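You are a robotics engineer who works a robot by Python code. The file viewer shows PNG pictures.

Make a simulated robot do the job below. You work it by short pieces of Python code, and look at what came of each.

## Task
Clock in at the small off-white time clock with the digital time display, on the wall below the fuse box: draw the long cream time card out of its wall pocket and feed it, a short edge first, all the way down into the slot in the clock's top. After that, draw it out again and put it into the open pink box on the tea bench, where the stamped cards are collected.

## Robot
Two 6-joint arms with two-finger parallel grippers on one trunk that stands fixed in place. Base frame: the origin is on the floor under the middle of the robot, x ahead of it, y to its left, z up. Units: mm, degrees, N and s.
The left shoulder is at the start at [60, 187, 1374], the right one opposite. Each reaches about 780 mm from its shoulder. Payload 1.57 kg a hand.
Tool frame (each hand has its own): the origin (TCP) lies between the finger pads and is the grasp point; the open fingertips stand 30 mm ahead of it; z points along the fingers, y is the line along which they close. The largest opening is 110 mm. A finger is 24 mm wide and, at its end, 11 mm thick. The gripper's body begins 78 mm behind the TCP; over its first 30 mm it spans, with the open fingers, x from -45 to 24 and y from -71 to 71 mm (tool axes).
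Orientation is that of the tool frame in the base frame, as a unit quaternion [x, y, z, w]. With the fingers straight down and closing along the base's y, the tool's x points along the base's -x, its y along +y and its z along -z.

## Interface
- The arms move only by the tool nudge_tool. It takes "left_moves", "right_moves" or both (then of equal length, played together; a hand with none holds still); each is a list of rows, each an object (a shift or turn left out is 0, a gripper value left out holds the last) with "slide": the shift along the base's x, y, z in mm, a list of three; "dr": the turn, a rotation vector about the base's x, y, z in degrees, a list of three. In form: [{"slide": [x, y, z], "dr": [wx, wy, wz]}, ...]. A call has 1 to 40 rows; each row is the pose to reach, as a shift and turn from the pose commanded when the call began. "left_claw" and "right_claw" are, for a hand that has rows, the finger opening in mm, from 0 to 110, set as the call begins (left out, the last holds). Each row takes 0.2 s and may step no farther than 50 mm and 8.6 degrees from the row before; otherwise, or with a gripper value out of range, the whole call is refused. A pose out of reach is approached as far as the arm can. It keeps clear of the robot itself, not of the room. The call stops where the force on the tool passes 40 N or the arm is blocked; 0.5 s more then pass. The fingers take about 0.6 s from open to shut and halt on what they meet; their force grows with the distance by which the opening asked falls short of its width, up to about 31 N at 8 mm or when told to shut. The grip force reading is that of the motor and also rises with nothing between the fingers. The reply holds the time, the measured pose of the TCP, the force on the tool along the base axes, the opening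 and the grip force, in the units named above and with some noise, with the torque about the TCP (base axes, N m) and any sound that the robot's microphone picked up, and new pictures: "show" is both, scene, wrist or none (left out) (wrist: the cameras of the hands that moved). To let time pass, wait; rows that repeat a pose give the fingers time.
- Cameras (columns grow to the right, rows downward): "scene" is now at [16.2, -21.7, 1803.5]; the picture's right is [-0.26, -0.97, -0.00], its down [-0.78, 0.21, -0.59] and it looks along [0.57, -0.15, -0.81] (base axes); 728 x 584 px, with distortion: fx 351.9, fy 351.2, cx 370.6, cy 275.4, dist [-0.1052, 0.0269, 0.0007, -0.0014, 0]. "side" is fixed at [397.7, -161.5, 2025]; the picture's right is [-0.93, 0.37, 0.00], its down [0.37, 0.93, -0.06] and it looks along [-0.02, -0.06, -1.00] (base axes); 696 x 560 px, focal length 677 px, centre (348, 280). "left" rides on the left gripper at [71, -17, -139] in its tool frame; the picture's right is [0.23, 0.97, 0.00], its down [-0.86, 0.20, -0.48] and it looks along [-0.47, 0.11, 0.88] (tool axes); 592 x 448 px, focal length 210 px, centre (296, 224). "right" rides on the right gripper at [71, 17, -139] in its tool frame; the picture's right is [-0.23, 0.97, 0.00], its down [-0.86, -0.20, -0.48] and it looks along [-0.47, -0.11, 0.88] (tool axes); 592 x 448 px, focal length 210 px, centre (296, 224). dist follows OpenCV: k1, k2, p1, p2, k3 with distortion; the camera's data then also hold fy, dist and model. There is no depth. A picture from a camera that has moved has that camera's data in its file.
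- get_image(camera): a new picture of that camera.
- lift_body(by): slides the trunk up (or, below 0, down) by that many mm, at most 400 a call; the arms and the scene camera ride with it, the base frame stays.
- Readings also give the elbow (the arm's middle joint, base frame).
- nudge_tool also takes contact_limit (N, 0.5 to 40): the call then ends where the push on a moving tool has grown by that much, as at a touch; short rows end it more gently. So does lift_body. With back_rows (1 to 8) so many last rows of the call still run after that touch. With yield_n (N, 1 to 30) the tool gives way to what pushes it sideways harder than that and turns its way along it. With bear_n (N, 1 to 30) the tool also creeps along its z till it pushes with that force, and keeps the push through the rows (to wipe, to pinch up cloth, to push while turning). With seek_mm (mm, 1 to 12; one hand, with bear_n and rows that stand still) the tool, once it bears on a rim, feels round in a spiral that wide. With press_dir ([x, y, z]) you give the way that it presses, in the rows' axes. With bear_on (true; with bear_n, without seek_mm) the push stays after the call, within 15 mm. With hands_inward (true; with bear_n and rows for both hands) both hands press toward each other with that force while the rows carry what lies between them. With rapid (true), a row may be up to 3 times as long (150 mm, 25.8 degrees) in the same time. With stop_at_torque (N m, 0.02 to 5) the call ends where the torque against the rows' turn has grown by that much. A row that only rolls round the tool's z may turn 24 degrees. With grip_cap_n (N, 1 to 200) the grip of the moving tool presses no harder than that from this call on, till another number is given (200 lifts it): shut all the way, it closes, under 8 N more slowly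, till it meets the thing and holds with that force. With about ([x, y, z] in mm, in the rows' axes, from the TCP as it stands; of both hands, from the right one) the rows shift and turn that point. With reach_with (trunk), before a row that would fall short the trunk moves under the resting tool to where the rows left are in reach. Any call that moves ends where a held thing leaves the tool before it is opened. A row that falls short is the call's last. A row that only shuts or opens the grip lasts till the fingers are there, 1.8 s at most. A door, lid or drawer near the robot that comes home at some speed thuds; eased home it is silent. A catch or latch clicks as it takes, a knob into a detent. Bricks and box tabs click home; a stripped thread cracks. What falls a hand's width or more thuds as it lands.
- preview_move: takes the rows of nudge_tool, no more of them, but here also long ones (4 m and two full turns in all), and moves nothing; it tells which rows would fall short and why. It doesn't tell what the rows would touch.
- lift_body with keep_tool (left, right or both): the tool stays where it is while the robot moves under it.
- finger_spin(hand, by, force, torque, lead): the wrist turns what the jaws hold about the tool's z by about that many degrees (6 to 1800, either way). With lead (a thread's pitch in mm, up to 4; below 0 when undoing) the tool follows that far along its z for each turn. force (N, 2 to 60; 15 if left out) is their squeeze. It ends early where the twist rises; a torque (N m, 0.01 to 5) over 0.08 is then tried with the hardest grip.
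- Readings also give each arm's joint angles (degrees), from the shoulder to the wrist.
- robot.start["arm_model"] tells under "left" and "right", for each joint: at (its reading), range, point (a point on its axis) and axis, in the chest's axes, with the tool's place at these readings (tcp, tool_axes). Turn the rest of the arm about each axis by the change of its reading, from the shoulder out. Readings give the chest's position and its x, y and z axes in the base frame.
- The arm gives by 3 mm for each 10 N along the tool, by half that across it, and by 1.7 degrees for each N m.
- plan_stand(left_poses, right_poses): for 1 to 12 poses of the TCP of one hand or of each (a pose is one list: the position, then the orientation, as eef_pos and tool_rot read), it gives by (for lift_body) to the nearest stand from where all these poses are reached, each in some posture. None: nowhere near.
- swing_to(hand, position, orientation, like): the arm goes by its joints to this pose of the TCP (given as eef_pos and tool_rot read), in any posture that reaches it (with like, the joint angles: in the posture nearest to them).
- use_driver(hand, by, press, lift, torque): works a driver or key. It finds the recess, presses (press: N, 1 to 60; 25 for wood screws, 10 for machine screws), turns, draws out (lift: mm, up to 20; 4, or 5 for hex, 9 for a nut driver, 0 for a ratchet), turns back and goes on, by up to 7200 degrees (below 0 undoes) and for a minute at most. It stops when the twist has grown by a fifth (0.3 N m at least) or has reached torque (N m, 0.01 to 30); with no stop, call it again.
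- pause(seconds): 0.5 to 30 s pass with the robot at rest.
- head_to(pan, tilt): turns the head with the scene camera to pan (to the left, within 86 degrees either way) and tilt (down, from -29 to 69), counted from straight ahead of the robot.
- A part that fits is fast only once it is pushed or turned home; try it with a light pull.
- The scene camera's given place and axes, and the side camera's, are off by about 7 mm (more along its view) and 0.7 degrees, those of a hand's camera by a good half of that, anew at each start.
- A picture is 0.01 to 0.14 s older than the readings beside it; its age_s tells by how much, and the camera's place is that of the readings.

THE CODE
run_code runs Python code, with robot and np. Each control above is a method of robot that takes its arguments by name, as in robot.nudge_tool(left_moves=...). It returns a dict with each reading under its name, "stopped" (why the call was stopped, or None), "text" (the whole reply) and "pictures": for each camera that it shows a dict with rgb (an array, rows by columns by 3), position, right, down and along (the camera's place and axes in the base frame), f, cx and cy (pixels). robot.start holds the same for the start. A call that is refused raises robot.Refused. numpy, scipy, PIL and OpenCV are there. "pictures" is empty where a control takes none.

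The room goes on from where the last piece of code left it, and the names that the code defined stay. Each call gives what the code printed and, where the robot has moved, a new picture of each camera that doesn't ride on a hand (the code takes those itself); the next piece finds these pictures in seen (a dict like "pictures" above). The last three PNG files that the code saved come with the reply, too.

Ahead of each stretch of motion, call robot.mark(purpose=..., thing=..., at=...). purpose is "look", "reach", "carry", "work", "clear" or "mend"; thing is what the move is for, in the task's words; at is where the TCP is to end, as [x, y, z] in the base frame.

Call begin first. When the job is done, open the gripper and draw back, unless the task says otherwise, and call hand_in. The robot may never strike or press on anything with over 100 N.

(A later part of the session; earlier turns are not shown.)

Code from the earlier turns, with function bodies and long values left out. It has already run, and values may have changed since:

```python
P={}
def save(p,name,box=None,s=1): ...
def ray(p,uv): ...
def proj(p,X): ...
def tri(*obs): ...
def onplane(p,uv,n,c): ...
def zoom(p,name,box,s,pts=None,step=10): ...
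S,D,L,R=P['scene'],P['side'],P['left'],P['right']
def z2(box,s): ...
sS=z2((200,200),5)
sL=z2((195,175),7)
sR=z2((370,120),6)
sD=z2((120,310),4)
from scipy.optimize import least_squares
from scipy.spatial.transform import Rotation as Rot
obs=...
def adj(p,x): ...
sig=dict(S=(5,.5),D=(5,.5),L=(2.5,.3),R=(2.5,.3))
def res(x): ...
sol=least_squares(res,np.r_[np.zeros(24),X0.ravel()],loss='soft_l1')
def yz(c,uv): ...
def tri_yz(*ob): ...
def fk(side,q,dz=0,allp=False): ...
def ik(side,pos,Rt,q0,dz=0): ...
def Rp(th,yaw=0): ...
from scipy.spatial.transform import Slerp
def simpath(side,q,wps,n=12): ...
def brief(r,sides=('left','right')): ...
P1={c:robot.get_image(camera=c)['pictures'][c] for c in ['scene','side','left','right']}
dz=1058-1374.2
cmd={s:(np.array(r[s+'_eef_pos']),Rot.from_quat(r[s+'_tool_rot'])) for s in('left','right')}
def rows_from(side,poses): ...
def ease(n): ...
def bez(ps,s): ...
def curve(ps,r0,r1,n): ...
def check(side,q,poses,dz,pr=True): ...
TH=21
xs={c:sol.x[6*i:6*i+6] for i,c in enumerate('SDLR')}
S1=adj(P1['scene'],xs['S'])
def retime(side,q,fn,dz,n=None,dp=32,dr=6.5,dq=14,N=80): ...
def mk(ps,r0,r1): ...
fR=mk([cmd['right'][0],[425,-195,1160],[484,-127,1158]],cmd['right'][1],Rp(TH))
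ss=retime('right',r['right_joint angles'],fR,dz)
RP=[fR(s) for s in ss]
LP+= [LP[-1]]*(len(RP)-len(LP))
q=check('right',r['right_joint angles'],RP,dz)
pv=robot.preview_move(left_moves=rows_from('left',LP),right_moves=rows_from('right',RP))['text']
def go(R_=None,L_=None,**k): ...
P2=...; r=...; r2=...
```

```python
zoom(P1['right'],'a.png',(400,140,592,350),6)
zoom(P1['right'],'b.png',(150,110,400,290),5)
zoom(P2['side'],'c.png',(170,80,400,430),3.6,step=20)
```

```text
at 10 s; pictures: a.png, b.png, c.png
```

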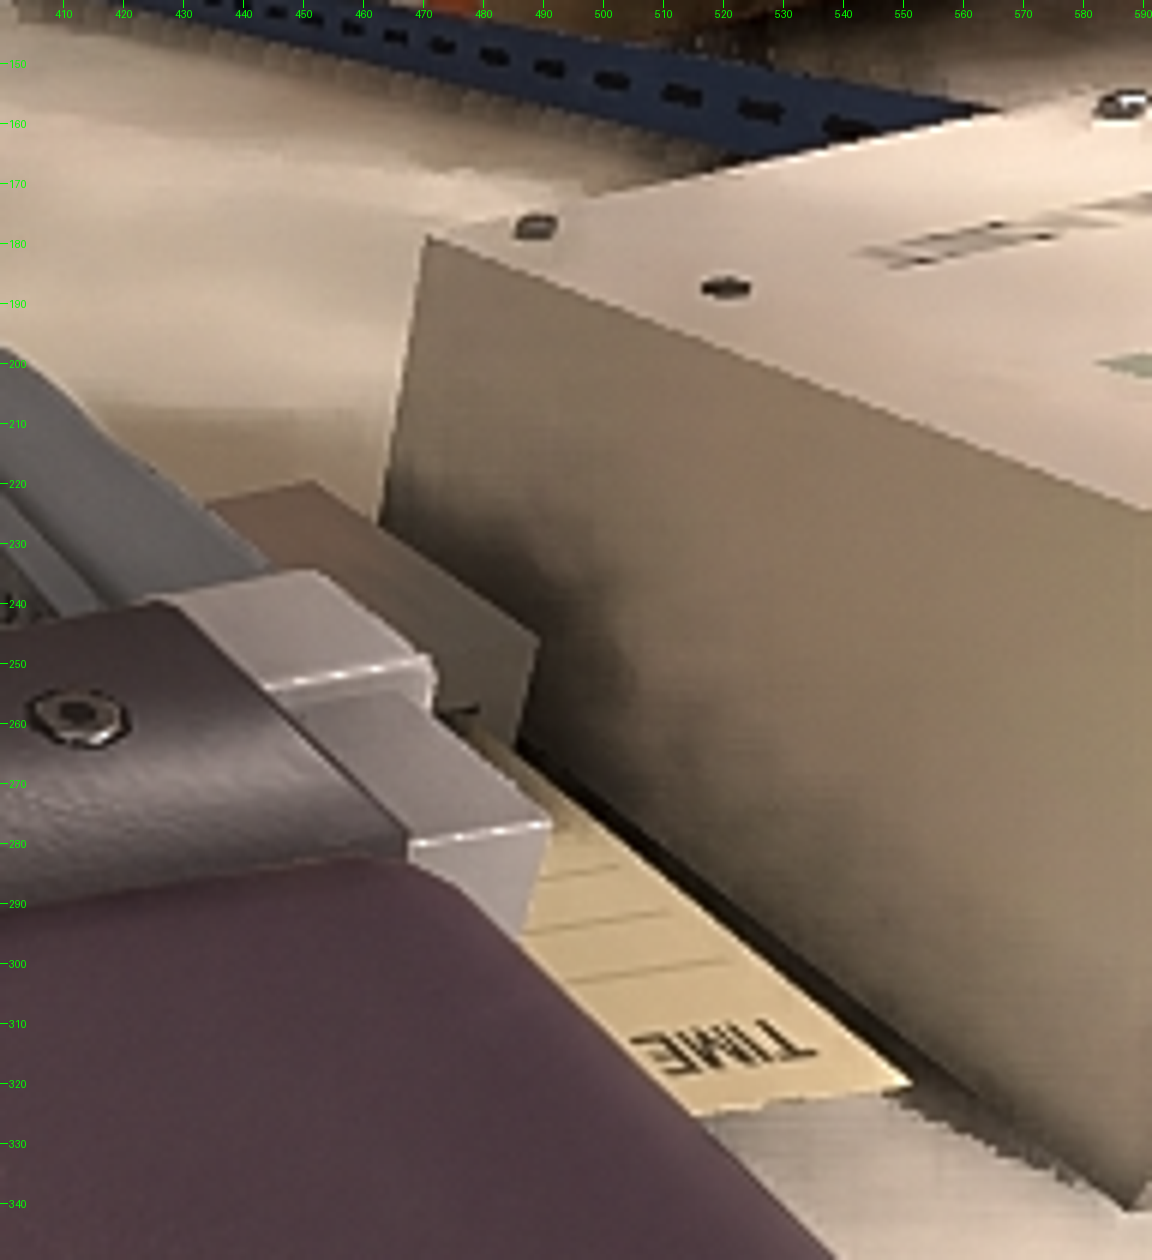

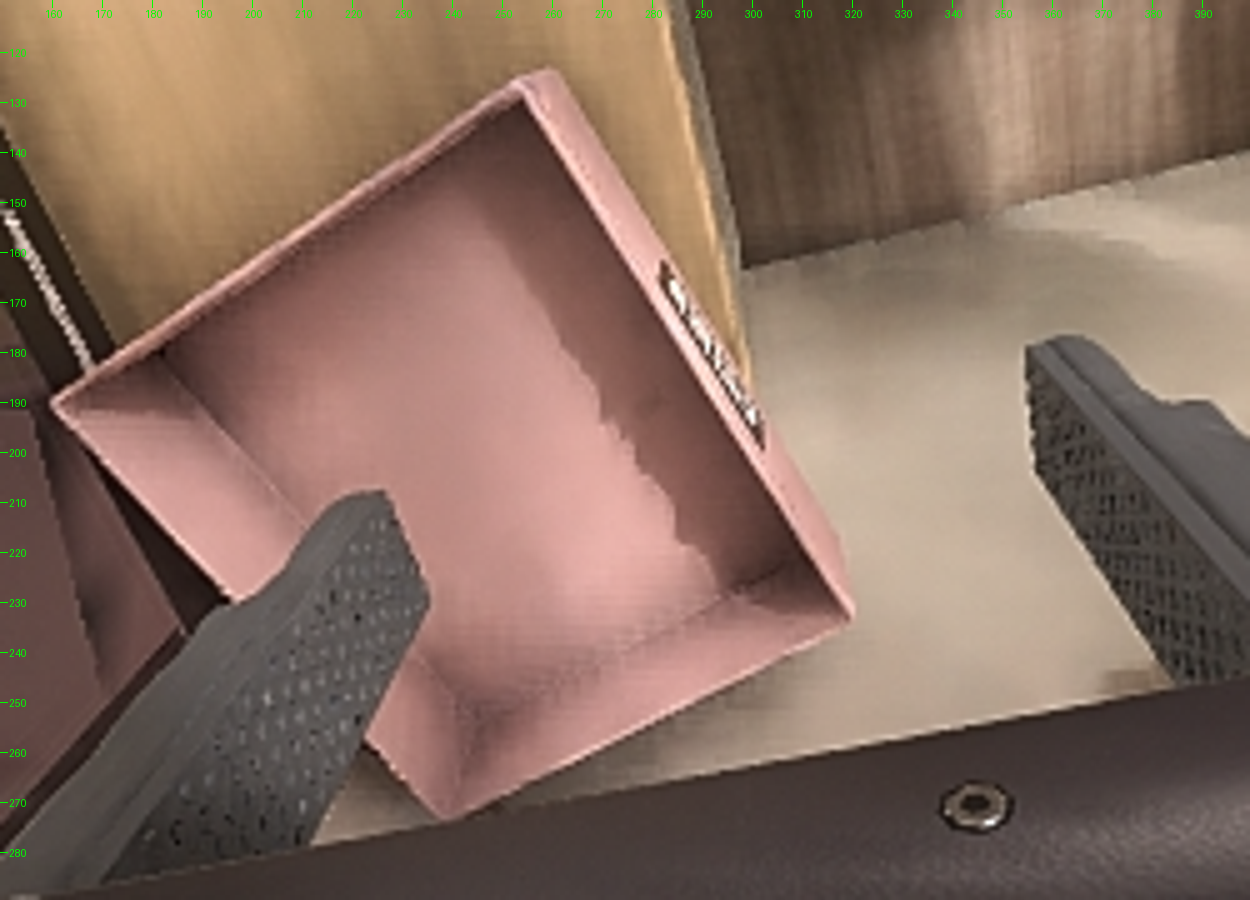

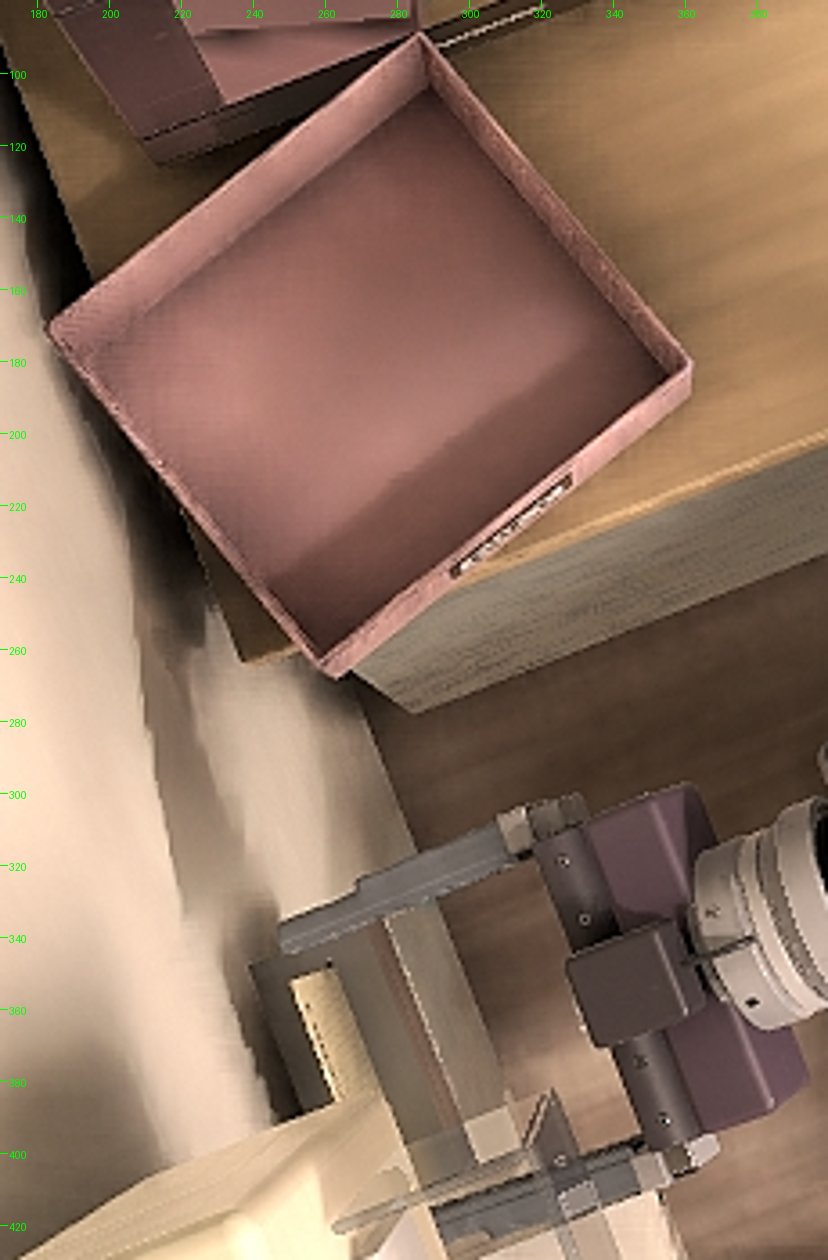

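```python
def adjc(p,x):
    B=np.array([p['right'],p['down'],p['along']]).T
    return adj(p,np.r_[B@x[:3],B@x[3:6]])
views=dict(S=S,D=D,L=L,R=R,S1=P1['scene'],R1=P1['right'],S2=P2['scene'],L2=P2['left'],R2=P2['right'])
a=z2((170,0),4.6);b=z2((0,0),5);c_=z2((180,130),6);d=z2((400,140),6);e=z2((150,110),5);f_=z2((170,80),3.6);g=z2((150,0),4)
def add(n,**k): obs.setdefault(n,{}).update(k)
add('cardTR',R2=a(342,908),S1=g(882,617));add('cardTL',R2=a(757,813),R1=d(914,1085),L=sL(345,474),S=sS(685,372))
add('cardBR',R2=a(214,378));add('cardBL',R2=a(652,249),R1=d(446,712))
add('pslotR',R2=a(196,385),D=sD(565,147));add('pslotL',R2=a(667,247),R1=d(480,709),S2=c_(879,466))
add('pockFTR',R2=a(89,346),S1=g(918,807));add('pockFTL',R2=a(731,147),R1=d(541,637),S2=c_(858,513))
add('pockFBL',R1=d(312,480),S2=c_(889,684));add('pockFBR',S1=g(918,932))
add('topFR',R2=a(1211,752),S2=c_(792,398));add('topFL',L2=b(1000,566),S2=c_(135,528))
add('botFR',R1=d(428,234));add('screwR',R1=d(536,227),S2=c_(817,846));add('screwL',R1=d(1122,104),S2=c_(397,937));add('led',R1=d(726,288),S2=c_(780,751))
add('slotR',L2=b(416,657),S2=c_(619,275));add('slotL',L2=b(893,767),S2=c_(277,341))
add('dispTR',L2=b(262,165),S2=c_(677,548),R2=(1024/2-.25,72/2-.25),R=sR(575,268));add('dispTL',L2=b(861,326),S2=c_(331,617),R=sR(897,194))
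add('dispBR',L2=b(381,44),S2=c_(698,639),R=sR(500,241));add('dispBL',L2=b(930,201),S2=c_(370,710))
add('boxA',R1=e(855,619));add('boxB',R1=e(446,826));add('boxC',R1=e(49,403),D=f_(421,31));add('boxD',R1=e(521,77),D=f_(693,364))
add('boxDb',R1=e(552,67),D=f_(691,394));add('boxCi',R1=e(163,350),D=f_(429,89))
names=list(obs);vn=list(views)
X0=np.array([tri(*[(views[c],uv) for c,uv in obs[n].items()])[0] for n in names])
T2=np.array(r2['right_eef_pos']);Q2=Rot.from_quat(r2['right_tool_rot'])
tips=[('R2',(1,-1),a(283,953)),('R2',(-1,-1),a(324,1050)),('R2',(1,1),a(829,830)),('R2',(-1,1),a(838,940)),('D',(-1,-1),f_(283,953))]
def build(x):
    m={c:x[6*i:6*i+6] for i,c in enumerate('SDLR')}
    pv=x[24:24+6*len(vn)].reshape(-1,6)
    cs={v:adjc(views[v],m[v[0]]+pv[i]) for i,v in enumerate(vn)}
    k=24+6*len(vn)
    return m,pv,cs,x[k:k+2],dict(zip(names,x[k+2:].reshape(-1,3)))
def res(x):
    m,pv,cs,ft,X=build(x);r=[]
    for v in vn:
        ns=[n for n in names if v in obs[n]]
        r+=list(((proj(cs[v],[X[n] for n in ns])-np.array([obs[n][v] for n in ns]))/.4).ravel())
    for c in 'SDLR': r+=list(m[c][:3]/sig[c][0])+list(m[c][3:]/sig[c][1])
    r+=list((pv/np.array([.4,.4,.4,.07,.07,.07])).ravel())
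    for v,(sx,sy),uv in tips: r+=list((proj(cs[v],T2+Q2.apply([sx*(10.5+ft[0]),sy*51.1,30+ft[1]]))[0]-uv)/.7)
    r+=[ft[0]/2,ft[1]/.7]
    for a_,b_ in[('slotR','slotL'),('slotR','topFR'),('topFL','topFR'),('screwR','screwL'),('boxA','boxB'),('boxA','boxC'),('boxA','boxD'),('pockFTL','pockFTR'),('pockFBL','pockFBR'),('cardBR','pockFTR'),('cardBL','pockFTR'),('pslotR','pockFTR'),('pslotL','pockFTR'),('cardTR','cardTL'),('boxAb','boxDb'),('dispTR','dispTL'),('dispBR','dispBL')]: r.append((X[a_][2]-X[b_][2])/.3)
    for a_,b_ in[('topFR','botFR'),('pockFBL','pockFTL'),('pockFBR','pockFTR')]: r+=list((X[a_]-X[b_])[:2]/.3)
    return np.array(r)
sol2=least_squares(res,np.r_[np.zeros(26+6*len(vn)),X0.ravel()],max_nfev=15)
sol2=least_squares(res,sol2.x,loss='soft_l1',max_nfev=25)
m,pv,cs,ft,X=build(sol2.x)
for c in m: print(c,m[c].round(2))
print(pv.round(2),ft)
for n in names: print(n,X[n].round(1),{c:round(float(np.linalg.norm(proj(cs[c],X[n])[0]-uv)),1) for c,uv in obs[n].items()})
for v,(sx,sy),uv in tips: print((proj(cs[v],T2+Q2.apply([sx*(10.5+ft[0]),sy*51.1,30+ft[1]]))[0]-uv).round(1))
for uv in [(407,647),(427,669),(888,759),(898,775)]: print(onplane(cs['L2'],b(*uv),[0,0,1],X['slotL'][2]).round(1))
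```

```text
S [ 5.33 -3.34  5.56  0.05  0.21  0.38]
D [ 7.7   2.38  4.59  0.05  0.23 -0.12]
L [-0.71  1.23 -1.19 -0.21  0.5   0.1 ]
R [ 4.05 -0.11  0.49  0.26  0.06 -0.04]
[[-0.01 -0.04  0.16  0.01 -0.02  0.  ]
 [ 0.03  0.01  0.02  0.    0.   -0.  ]
 [-0.01 -0.02 -0.13  0.   -0.02  0.04]
 [ 0.1   0.23 -0.02  0.    0.02  0.08]
 [ 0.06  0.07 -0.   -0.03  0.02  0.01]
 [-0.08 -0.02  0.52  0.   -0.03 -0.03]
 [-0.03 -0.05 -0.13  0.02  0.   -0.01]
 [-0.    0.05  0.1  -0.01  0.03 -0.03]
 [ 0.03 -0.21 -0.39  0.01  0.01 -0.03]] [ 0.36547516 -1.00491167]
slotR [ 489.   -14.  1140.1] {'S': 0.1, 'L': 0.2, 'R': 0.1, 'D': 0.3, 'L2': 0.3, 'S2': 0.3}
slotL [ 489.1   75.2 1140.2] {'S': 0.2, 'L': 0.2, 'R': 0.7, 'D': 0.2, 'L2': 0.1, 'S2': 0.4}
topFR [ 429.7  -49.2 1139.8] {'S': 1.0, 'L': 0.7, 'R': 0.1, 'D': 0.5, 'R2': 0.2, 'S2': 0.6}
topFL [ 429.1  110.6 1139.9] {'L': 0.3, 'R': 0.1, 'L2': 0.2, 'S2': 0.7}
botFR [429.7 -49.  950.8] {'S': 0.7, 'L': 0.3, 'R': 0.2, 'R1': 0.0}
screwR [427.2 -33.9 964.7] {'S': 0.3, 'L': 0.2, 'R': 0.2, 'D': 0.2, 'R1': 0.1, 'S2': 0.2}
screwL [427.1  96.1 964.7] {'S': 0.2, 'L': 0.3, 'R': 0.3, 'R1': 0.1, 'S2': 0.1}
led [ 429.2  -29.1 1009.8] {'S': 0.1, 'L': 0.1, 'R': 0.3, 'R1': 0.1, 'S2': 0.1}
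cardTR [ 520.4 -166.  1130.1] {'S': 0.4, 'L': 0.7, 'D': 0.1, 'R2': 0.1, 'S1': 0.2}
cardBR [ 518.2 -165.2 1030.1] {'S': 0.8, 'D': 0.4, 'R2': 0.3}
pockFBL [499.6 -69.3 950.2] {'S': 0.3, 'L': 0.4, 'R': 0.3, 'R1': 0.3, 'S2': 0.2}
pockFTL [ 499.5  -69.2 1030.3] {'S': 0.3, 'L': 0.8, 'R': 0.4, 'R2': 0.1, 'R1': 0.2, 'S2': 0.7}
pockFBR [ 500.2 -178.7  950.2] {'S': 0.4, 'D': 0.4, 'S1': 0.2}
pockFTR [ 500.2 -178.8 1030.2] {'S': 0.4, 'D': 1.0, 'R2': 0.3, 'S1': 2.3}
boxA [ 487.9 -295.7  930.1] {'S': 0.6, 'D': 0.3, 'L': 1.1, 'R': 0.2, 'R1': 0.4}
boxB [ 547.6 -483.   930.1] {'S': 0.5, 'D': 0.3, 'L': 0.3, 'R': 0.4, 'R1': 0.4}
boxC [ 340.3 -548.   930. ] {'L': 0.4, 'R': 0.1, 'R1': 0.2, 'D': 0.2}
boxD [ 281.  -359.3  930. ] {'S': 0.3, 'L': 0.6, 'R': 0.4, 'R1': 0.3, 'D': 0.6}
boxAb [ 488.6 -294.5  859. ] {'S': 1.0, 'D': 0.1, 'L': 0.6}
boxDb [ 280.6 -360.7  859. ] {'S': 0.7, 'L': 0.1, 'R1': 0.1, 'D': 0.3}
baseR [ 190.3 -170.2  246.7] {'L': 0.1, 'R': 0.1, 'D': 0.1}
baseL [191.8 170.  247. ] {'L': 0.2, 'R': 0.3, 'D': 0.1}
fuseTBR [ 545.7 -127.  1588.8] {'S': 0.1, 'D': 0.0}
fuseTFR [ 475.9 -126.7 1587.5] {'S': 0.4, 'D': 0.1}
flapR0 [ 473.7 -112.2 1521.3] {'S': 0.7, 'D': 0.2}
flapR1 [ 429.8 -112.4 1523. ] {'S': 0.2, 'D': 0.1}
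flapR2 [ 431.1 -112.2 1395. ] {'S': 0.3, 'D': 0.1}
cardTL [ 520.9  -81.8 1130.2] {'R2': 0.6, 'R1': 0.5, 'L': 0.8, 'S': 0.2}
cardBL [ 518.5  -82.  1030. ] {'R2': 0.3, 'R1': 3.4}
pslotR [ 518.5 -168.8 1030.2] {'R2': 0.0, 'D': 0.1}
pslotL [ 518.7  -79.1 1030.2] {'R2': 0.1, 'R1': 0.2, 'S2': 0.5}
dispTR [ 428.9  -14.3 1097.9] {'L2': 0.2, 'S2': 0.2, 'R2': 0.2, 'R': 0.5}
dispTL [ 428.8   75.4 1097.7] {'L2': 0.2, 'S2': 0.3, 'R': 0.8}
dispBR [ 428.8  -14.  1062.8] {'L2': 0.0, 'S2': 0.3, 'R': 0.4}
dispBL [ 428.6   75.5 1062.8] {'L2': 0.1, 'S2': 0.2}
boxCi [ 343.8 -547.1  854.5] {'R1': 0.1, 'D': 0.1}
[ 0.4 -0.6]
[ 0.2 -0.5]
[-1.1  0. ]
[-0.2  0. ]
[0.5 0.4]
[ 485.8  -13.3 1140.2]
[ 491.6  -13.8 1140.2]
[ 487.    74.9 1140.2]
[ 491.8   75.3 1140.2]
at 10 s; pictures: none, as the robot has not moved
```

```python
def sync(side='right',n=4):
    rs=[robot.get_image(camera=side) for _ in range(n)]
    p=np.mean([x[side+'_eef_pos'] for x in rs],0);q=Rot.from_quat([x[side+'_tool_rot'] for x in rs]).mean()
    print('sync',p.round(2),np.std([x[side+'_eef_pos'] for x in rs],0).round(2),'F',np.mean([x[side+'_contact_force'] for x in rs],0).round(1))
    return p,q
def snap(): return {c:robot.get_image(camera=c)['pictures'][c] for c in ['scene','side','left','right']}
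def cal(Pp): return {k:adjc(Pp[c],m[k]) for k,c in zip('SDLR',['scene','side','left','right'])}
cmd['right']=sync()
print(np.degrees((cmd['right'][1]*Rp(TH).inv()).as_rotvec()))
G=np.array([509,-124,1112.3])
RP=curve([cmd['right'][0],[503,-124,1135],G],cmd['right'][1],Rp(TH),6)
robot.mark(purpose='reach',thing='time card',at=G.tolist())
r=go(RP)
P3=snap();save(P3['right'],'a.png',None,2)
```

```text
Traceback (most recent call last):
  File "code14", line 9, in <module>
    cmd['right']=sync()
                 ~~~~^^
  File "code14", line 4, in sync
    p=np.mean([x[side+'_eef_pos'] for x in rs],0);q=Rot.from_quat([x[side+'_tool_rot'] for x in rs]).mean()
               ~^^^^^^^^^^^^^^^^^
KeyError: 'right_eef_pos'
at 10 s; pictures: none, as the robot has not moved
```

```python
def pose(r,side='right'): return np.array(r[side+'_eef_pos']),Rot.from_quat(r[side+'_tool_rot'])
cmd['right']=pose(r2)
print([robot.get_image(camera='right')['pictures']['right']['position'] for _ in range(3)], cmd['right'][0]+cmd['right'][1].apply([71,17,-139]))
G=np.array([509,-124,1112.3])
RP=curve([cmd['right'][0],[503,-124,1135],G],cmd['right'][1],Rp(TH),6)
robot.mark(purpose='reach',thing='time card',at=G.tolist())
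r=go(RP);r3=r
P3=snap();save(P3['right'],'a.png',None,2)
```

```text
[array([ 329.6, -107. , 1141.9]), array([ 329.6, -107. , 1141.9]), array([ 329.6, -107. , 1141.9])] [ 329.78933887 -106.42580526 1140.60577673]
t 11.7 stopped None chest [0.2, -0.5, 1058.1]
right [509.7, -125.3, 1113.9] [0.002, 0.825, -0.001, 0.565] F [0.4, -0.3, -0.2] T [0.04, -0.02, -0.01] w 102.2 0.0 q [-15.7, -2.1, 0.0, 134.3, -142.9, 24.9, 151.5]
["right joints allow a turn about the tool's z of: [20.0, -320.0]"]
at 12 s; pictures: scene, side, a.png
```

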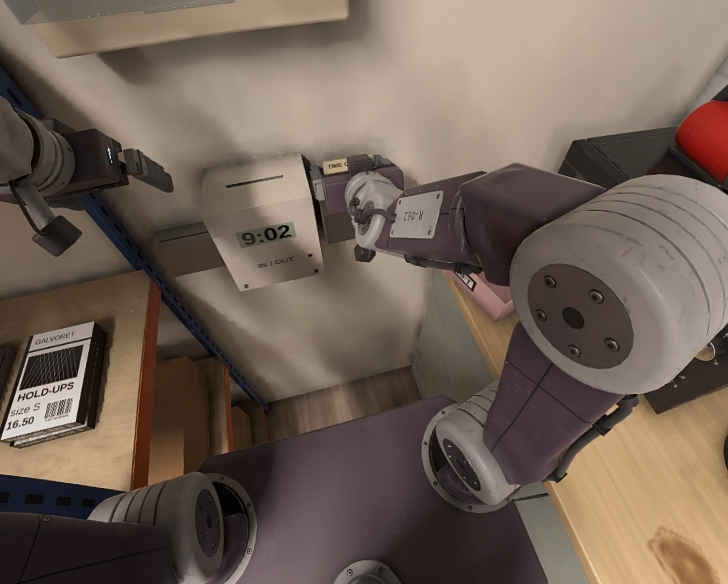

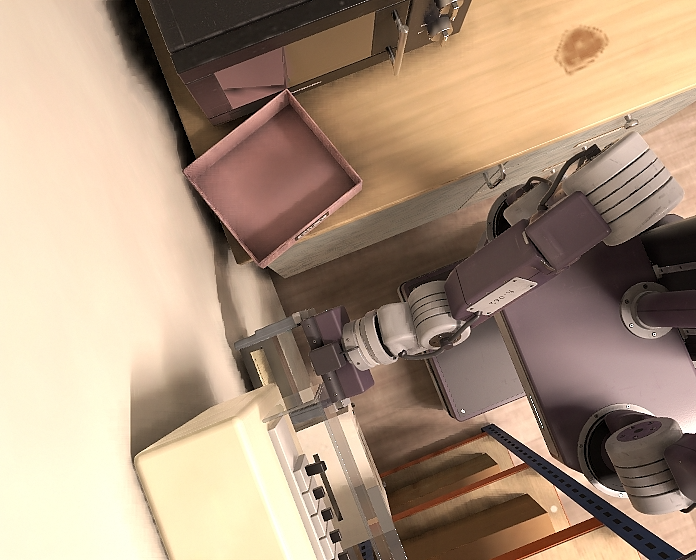

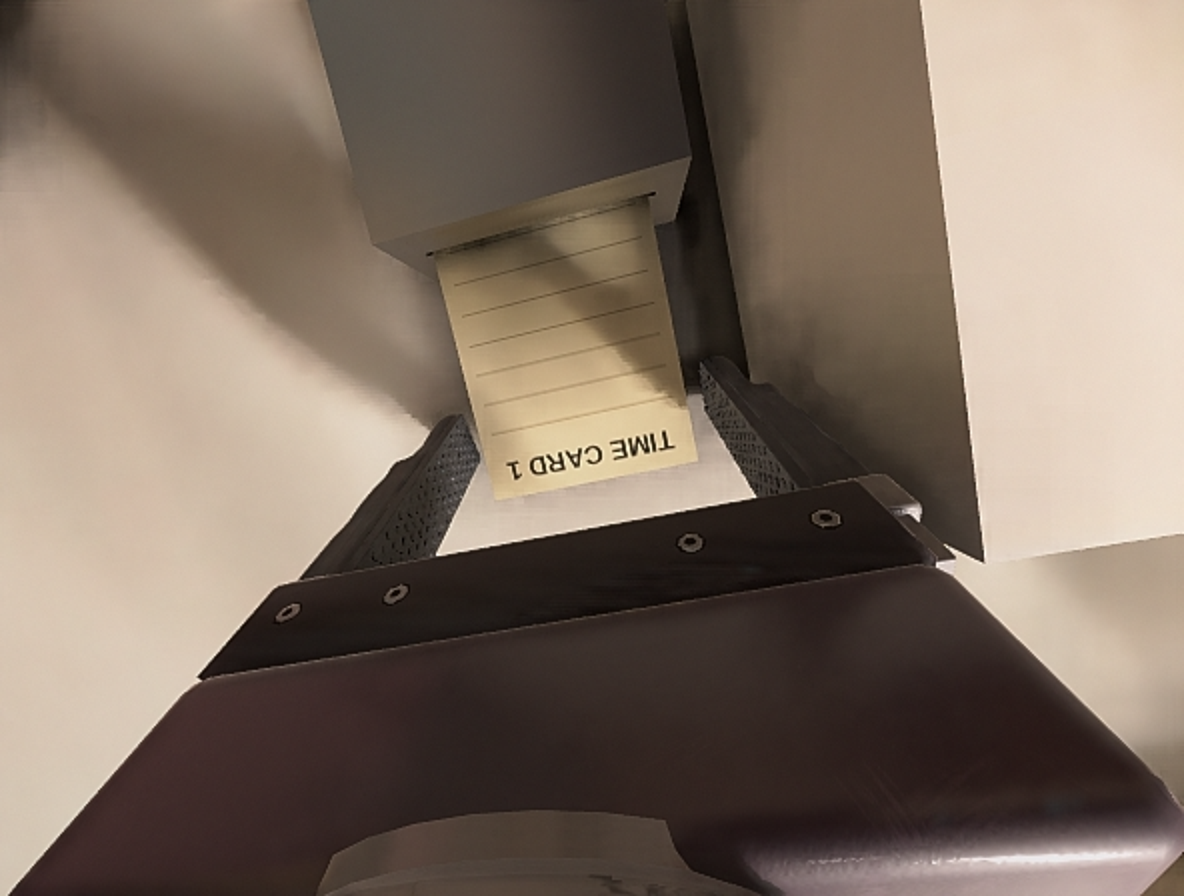

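```python
def Bm(p): return np.array([p['right'],p['down'],p['along']]).T
offs=[];rots=[]
for rr,pp in[(robot.start,P['right']),(r2,P2['right']),(r3,P3['right'])]:
    t,q=pose(rr);offs.append(q.inv().apply(pp['position']-t));rots.append(q.inv()*Rot.from_matrix(Bm(pp)))
print(np.array(offs).round(1))
mo=np.array([71,17,-139.]);mr=Rot.concatenate(rots).mean()
def tool_of(p):
    q=Rot.from_matrix(Bm(p))*mr.inv();return np.array(p['position'])-q.apply(mo),q
t,q=tool_of(P3['right']);print(t,np.degrees((q*Rp(TH).inv()).as_rotvec()))
C3=cal(P3)
pts=proj(C3['R'],[X[n] for n in['cardTR','cardTL','cardBR','cardBL','pockFTR','pockFTL','topFR']])
zoom(P3['right'],'a.png',(170,60,400,270),5,pts)
```

```text
[[  71.6   17.9 -139.5]
 [  69.9   16.4 -139.6]
 [  72.3   17.3 -138.4]]
[ 509.83066697 -124.61235176 1112.46002851] [ 0.05207327  0.18287985 -0.10985623]
at 12 s; pictures: a.png
```

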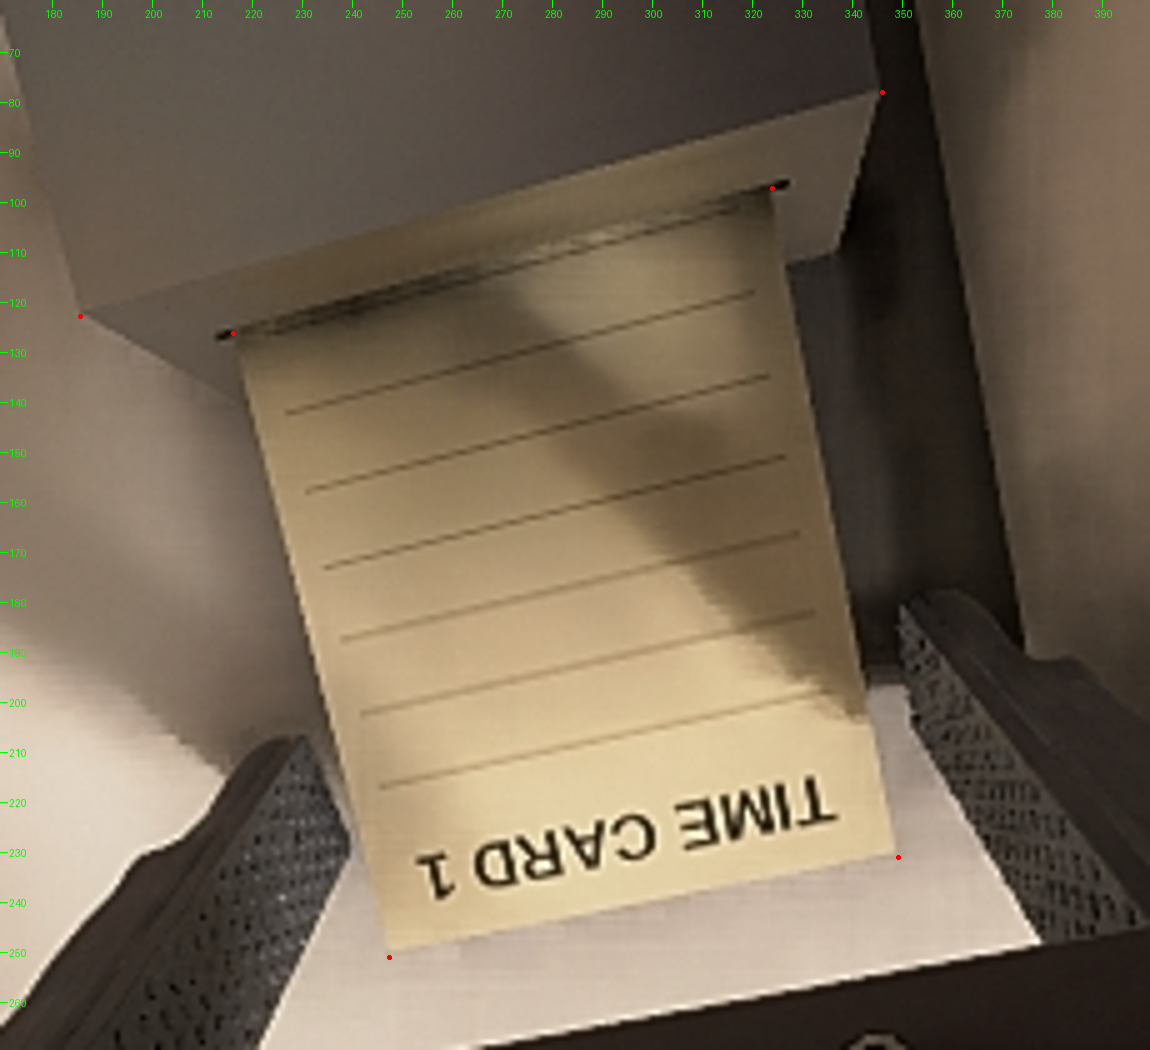

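```python
cmd['right']=(np.array([509.7,-124.7,1112.8]),Rp(TH))
robot.mark(purpose='reach',thing='time card',at=[509.7,-124.1,1112.8])
r=go([(np.array([509.7,-124.1,1112.8]),Rp(TH))],right_claw=0,grip_cap_n=12);r4=r
P4=snap();C4=cal(P4)
pts=proj(C4['R'],[X[n] for n in['cardTR','cardTL','cardBR','cardBL','pockFTR','pockFTL','topFR']])
zoom(P4['right'],'a.png',(170,60,400,270),5,pts)
print(tool_of(P4['right'])[0])
```

```text
t 13.3 stopped None chest [0.3, -0.5, 1058.1]
right [509.3, -124.9, 1113.9] [0.002, 0.825, -0.002, 0.565] F [0.6, 0.6, -0.1] T [0.02, 0.0, 0.02] w 82.9 11.6 q [-15.9, -2.1, 0.0, 134.4, -142.7, 25.1, 151.2]
["right joints allow a turn about the tool's z of: [20.0, -320.0]"]
[ 509.41981836 -124.19680517 1112.48193149]
at 13 s; pictures: scene, side, a.png
```

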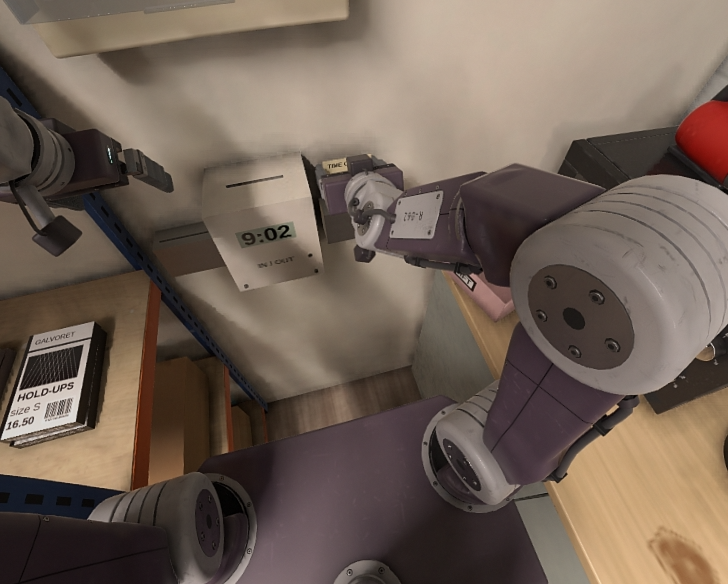

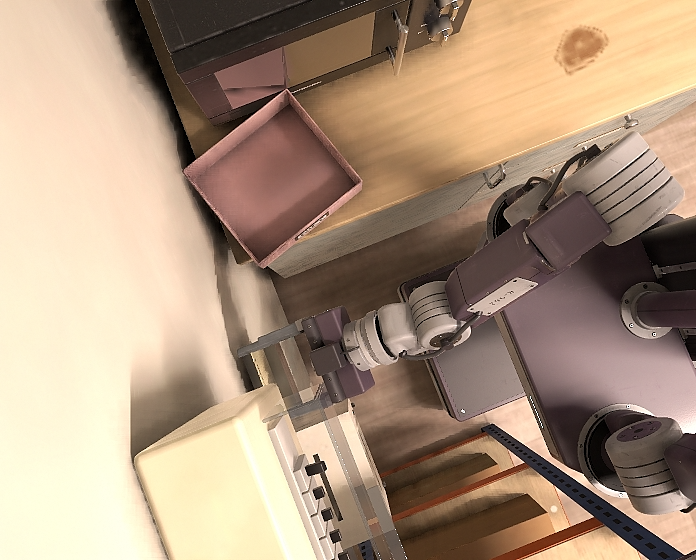

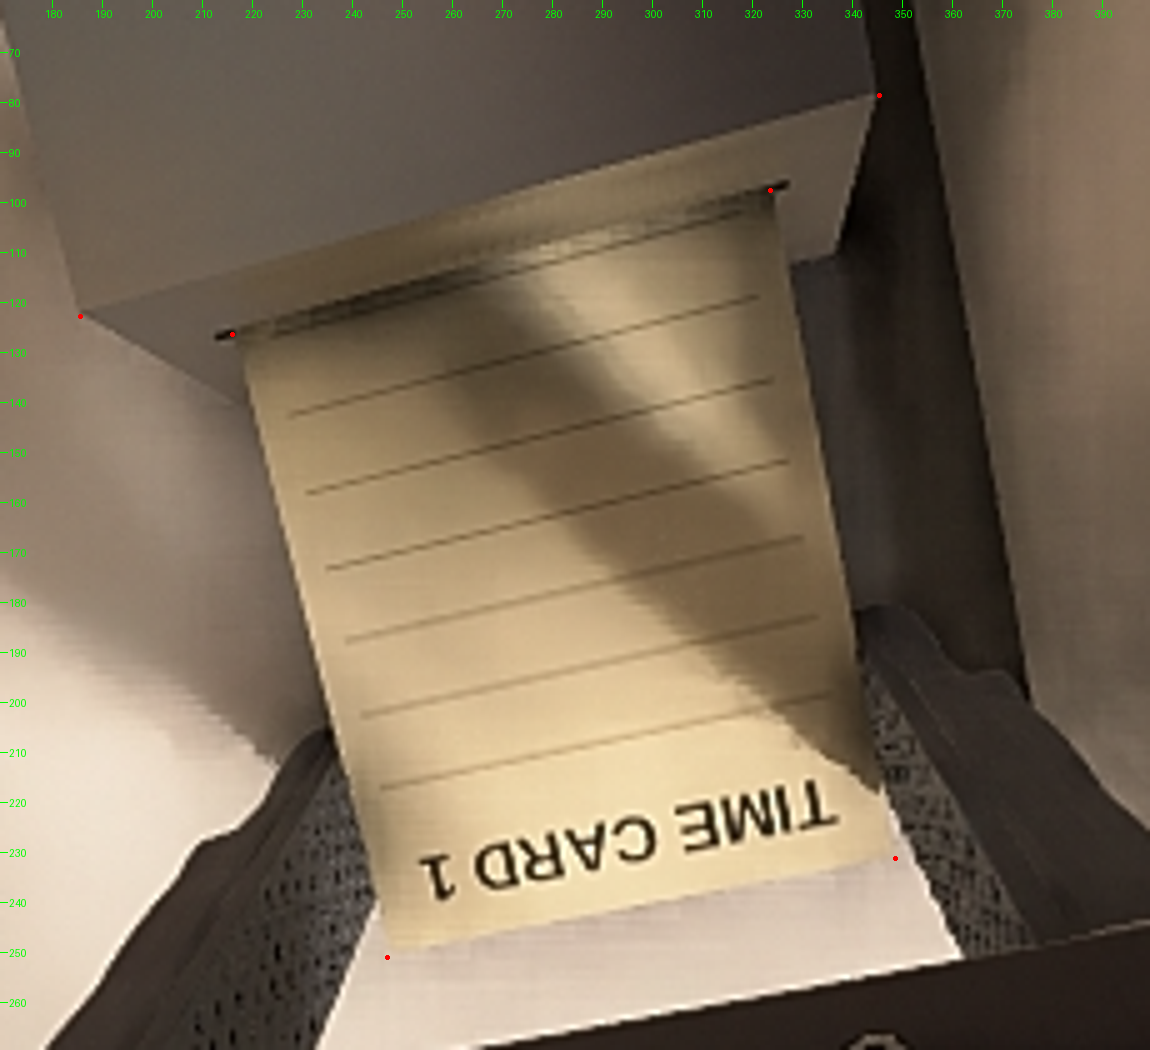

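```python
zoom(P4['scene'],'c.png',(0,0,360,80),3.5,step=20)
print('flap edge',onplane(C4['S'],(19,24),[1,0,0],430),onplane(C4['S'],(55,57),[1,0,0],476))
g0=cmd['right'][0].copy()
zs=[4,11,20,30,40,50,60,70,80,90]
RP=[(g0+[z*0.016,0,z],Rp(TH)) for z in zs]
p1=RP[-1][0]
fR=mk([p1,p1+[0,0,35],[487,-124,1265],[484,-118,1296]],Rp(TH),Rp(20))
RP+=[fR(s) for s in [.1,.22,.36,.52,.7,.87,1]]
check('right',r['right_joint angles'],RP,dz)
pv_=robot.preview_move(right_moves=rows_from('right',RP))['text'];print(pv_)
if pv_.startswith('every row'):
    robot.mark(purpose='carry',thing='time card',at=[484,-118,1296])
    r=go(RP);r5=r
    P5=snap();C5=cal(P5);print(tool_of(P5['right'])[0])
    save(P5['left'],'a.png',None,2);save(P5['right'],'b.png',None,2)
```

```text
flap edge [ 430.          176.26263234 1393.50195239] [ 476.          187.81061596 1352.73652945]
[ 510. -124. 1117.] [ -16.   -2.    0.  134. -142.   24.  151.] 0.0 wrist [ 283. -124. 1204.]
[ 510. -124. 1124.] [ -16.   -3.    0.  133. -140.   23.  148.] 0.0 wrist [ 283. -124. 1211.]
[ 510. -124. 1133.] [ -16.   -4.    0.  132. -136.   21.  144.] 0.0 wrist [ 283. -124. 1220.]
[ 510. -124. 1143.] [ -16.   -5.    0.  130. -131.   20.  139.] 0.0 wrist [ 283. -124. 1230.]
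[ 510. -124. 1153.] [ -16.   -6.    0.  129. -125.   18.  132.] 0.0 wrist [ 283. -124. 1240.]
[ 510. -124. 1163.] [ -16.   -7.    0.  127. -119.   17.  125.] 0.0 wrist [ 284. -124. 1250.]
[ 511. -124. 1173.] [ -16.   -8.    0.  125. -111.   16.  117.] 0.0 wrist [ 284. -124. 1260.]
[ 511. -124. 1183.] [ -16.   -8.    0.  123. -103.   15.  109.] 0.0 wrist [ 284. -124. 1270.]
[ 511. -124. 1193.] [-16.  -9.   0. 122. -94.  15.  99.] 0.0 wrist [ 284. -124. 1280.]
[ 511. -124. 1203.] [-16.  -9.   0. 120. -84.  15.  90.] 0.0 wrist [ 284. -124. 1290.]
[ 510. -124. 1213.] [-16. -10.   0. 118. -76.  15.  82.] 0.0 wrist [ 283. -124. 1300.]
[ 508. -124. 1225.] [-16. -11.   0. 116. -68.  16.  73.] 0.0 wrist [ 281. -124. 1311.]
[ 504. -124. 1238.] [-16. -12.   0. 114. -60.  18.  64.] 0.0 wrist [ 276. -124. 1324.]
[ 498. -123. 1253.] [-17. -13.   0. 112. -53.  20.  57.] 0.0 wrist [ 270. -123. 1338.]
[ 491. -122. 1269.] [-18. -15.   0. 110. -47.  23.  51.] 0.0 wrist [ 263. -122. 1353.]
[ 486. -120. 1284.] [-19. -15.   0. 107. -44.  26.  47.] 0.0 wrist [ 258. -120. 1368.]
[ 484. -118. 1296.] [-19. -15.   0. 105. -41.  28.  45.] 0.0 wrist [ 256. -118. 1379.]
every row is in reach
t 17.2 stopped None chest [0.1, -0.5, 1058.1]
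right [483.5, -118.7, 1297.3] [-0.001, 0.818, -0.003, 0.575] F [-0.1, -0.3, 0.3] T [0.03, 0.0, 0.02] w 82.9 11.7 q [-19.6, -15.5, 0.0, 104.7, -42.3, 28.4, 45.3]
["right joints allow a turn about the tool's z of: [120.0, -220.0]"]
[ 483.93230389 -119.15119411 1295.97776544]
at 17 s; pictures: scene, side, c.png, a.png, b.png
```

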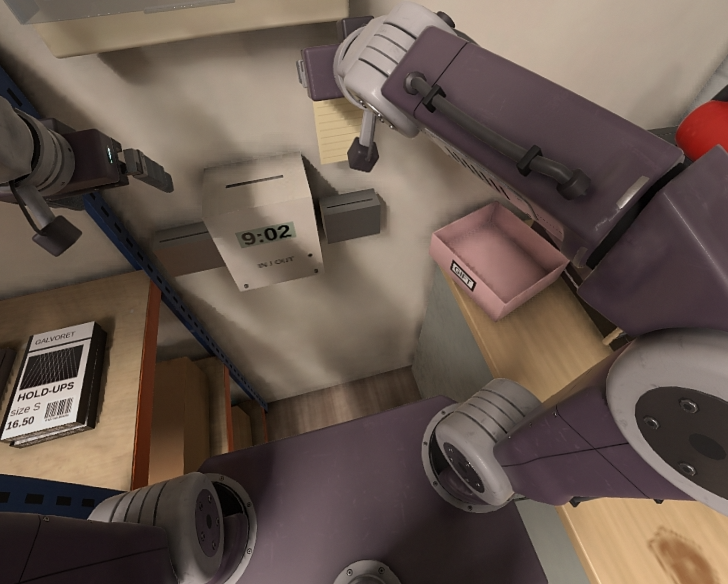

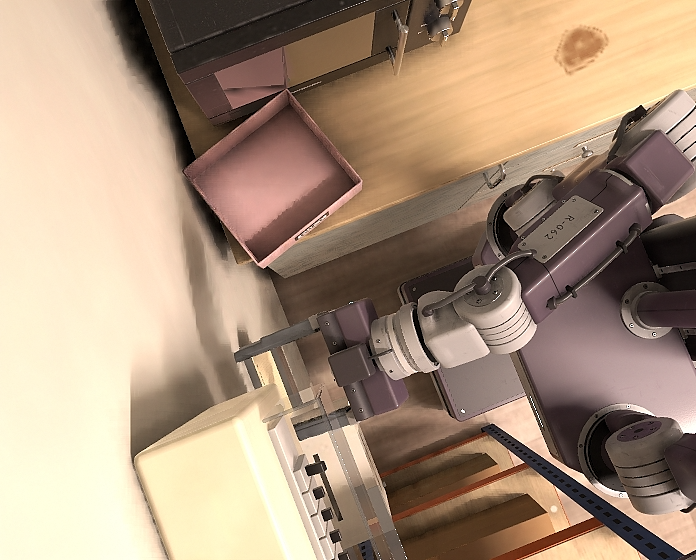

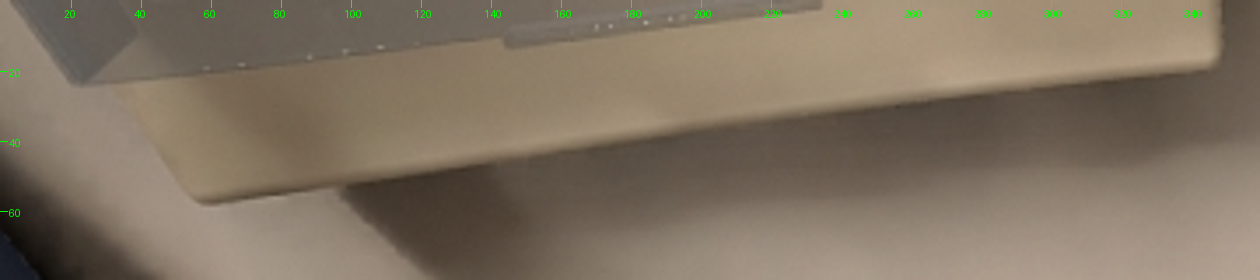

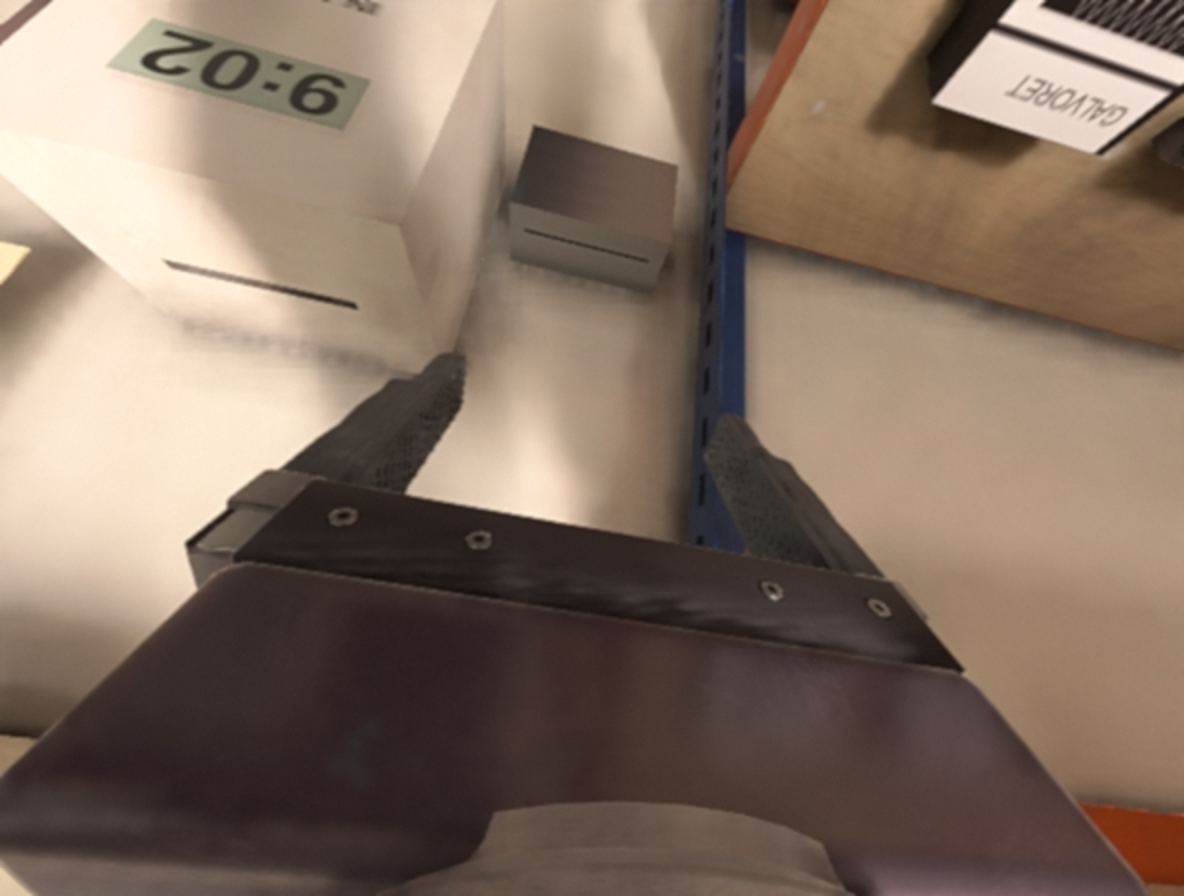

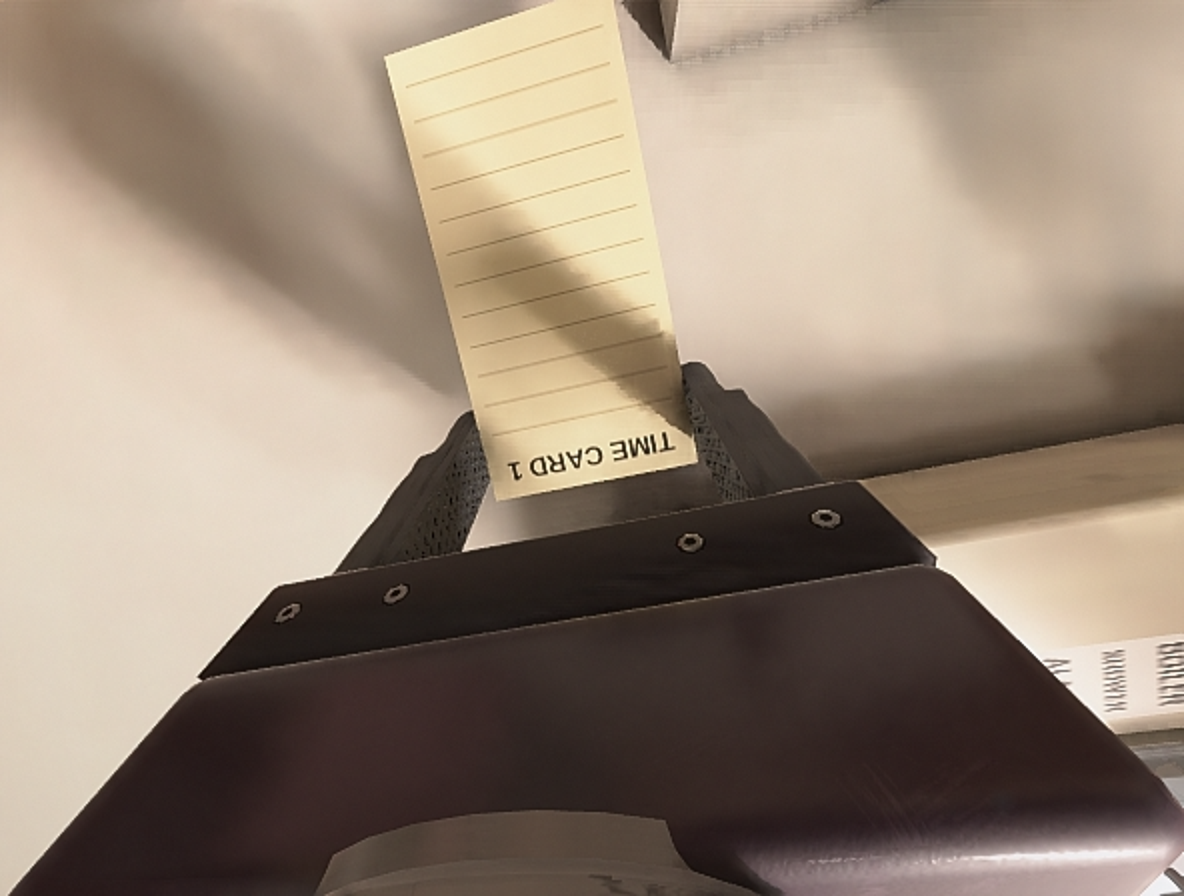

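```python
t4,q4=tool_of(P4['right']);t5,q5=tool_of(P5['right'])
print(np.degrees((q5*Rp(20).inv()).as_rotvec()),np.degrees((q4*Rp(21).inv()).as_rotvec()))
cT={n:q4.inv().apply(X[n]-t4) for n in['cardTR','cardTL','cardBR','cardBL']}
W={n:t5+q5.apply(v) for n,v in cT.items()};print(W)
nrm=np.cross(W['cardTL']-W['cardTR'],W['cardBR']-W['cardTR']);nrm/=np.linalg.norm(nrm)
print('BR from R',onplane(C5['R'],(384/2-.25,56/2-.25),nrm,nrm@W['cardTR']))
print('BL from L',onplane(C5['L'],(31/2-.25,248/2-.25),nrm,nrm@W['cardTR']))
print('BL from S',onplane(C5['S'],(321,163.5),nrm,nrm@W['cardTR']),tri((C5['S'],(321,163.5)),(C5['L'],(31/2-.25,248/2-.25))))
print('flap tab',onplane(C5['S'],(145,13.5),[1,0,0],426),onplane(C5['S'],(234,2.5),[1,0,0],426))
zoom(P5['side'],'a.png',(220,290,420,450),6)
zoom(P5['scene'],'b.png',(280,0,420,190),6)
zoom(P5['right'],'c.png',(440,200,592,400),5)
```

```text
[-0.25211763 -0.15741089 -0.05056763] [-0.02890565  0.14683678 -0.1125926 ]
{'cardTR': array([ 494.55177448, -160.90470588, 1314.03889919]), 'cardTL': array([ 494.99014084,  -76.64948103, 1313.78992601]), 'cardBR': array([ 494.63254627, -160.4777888 , 1213.98953132]), 'cardBL': array([ 494.8153474 ,  -77.30000649, 1213.57483346])}
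BR from R [ 494.68855758 -160.06870416 1145.35889049]
BL from L [ 495.1276701   -75.81674686 1144.1378946 ]
BL from S [ 495.12123279  -76.87845023 1145.30446082] (array([ 496.4,  -77.1, 1143.9]), [0.4, 0.4])
flap tab [ 426.           72.01212281 1391.2219106 ] [ 426.           -7.86843962 1390.95097663]
at 17 s; pictures: a.png, b.png, c.png
```

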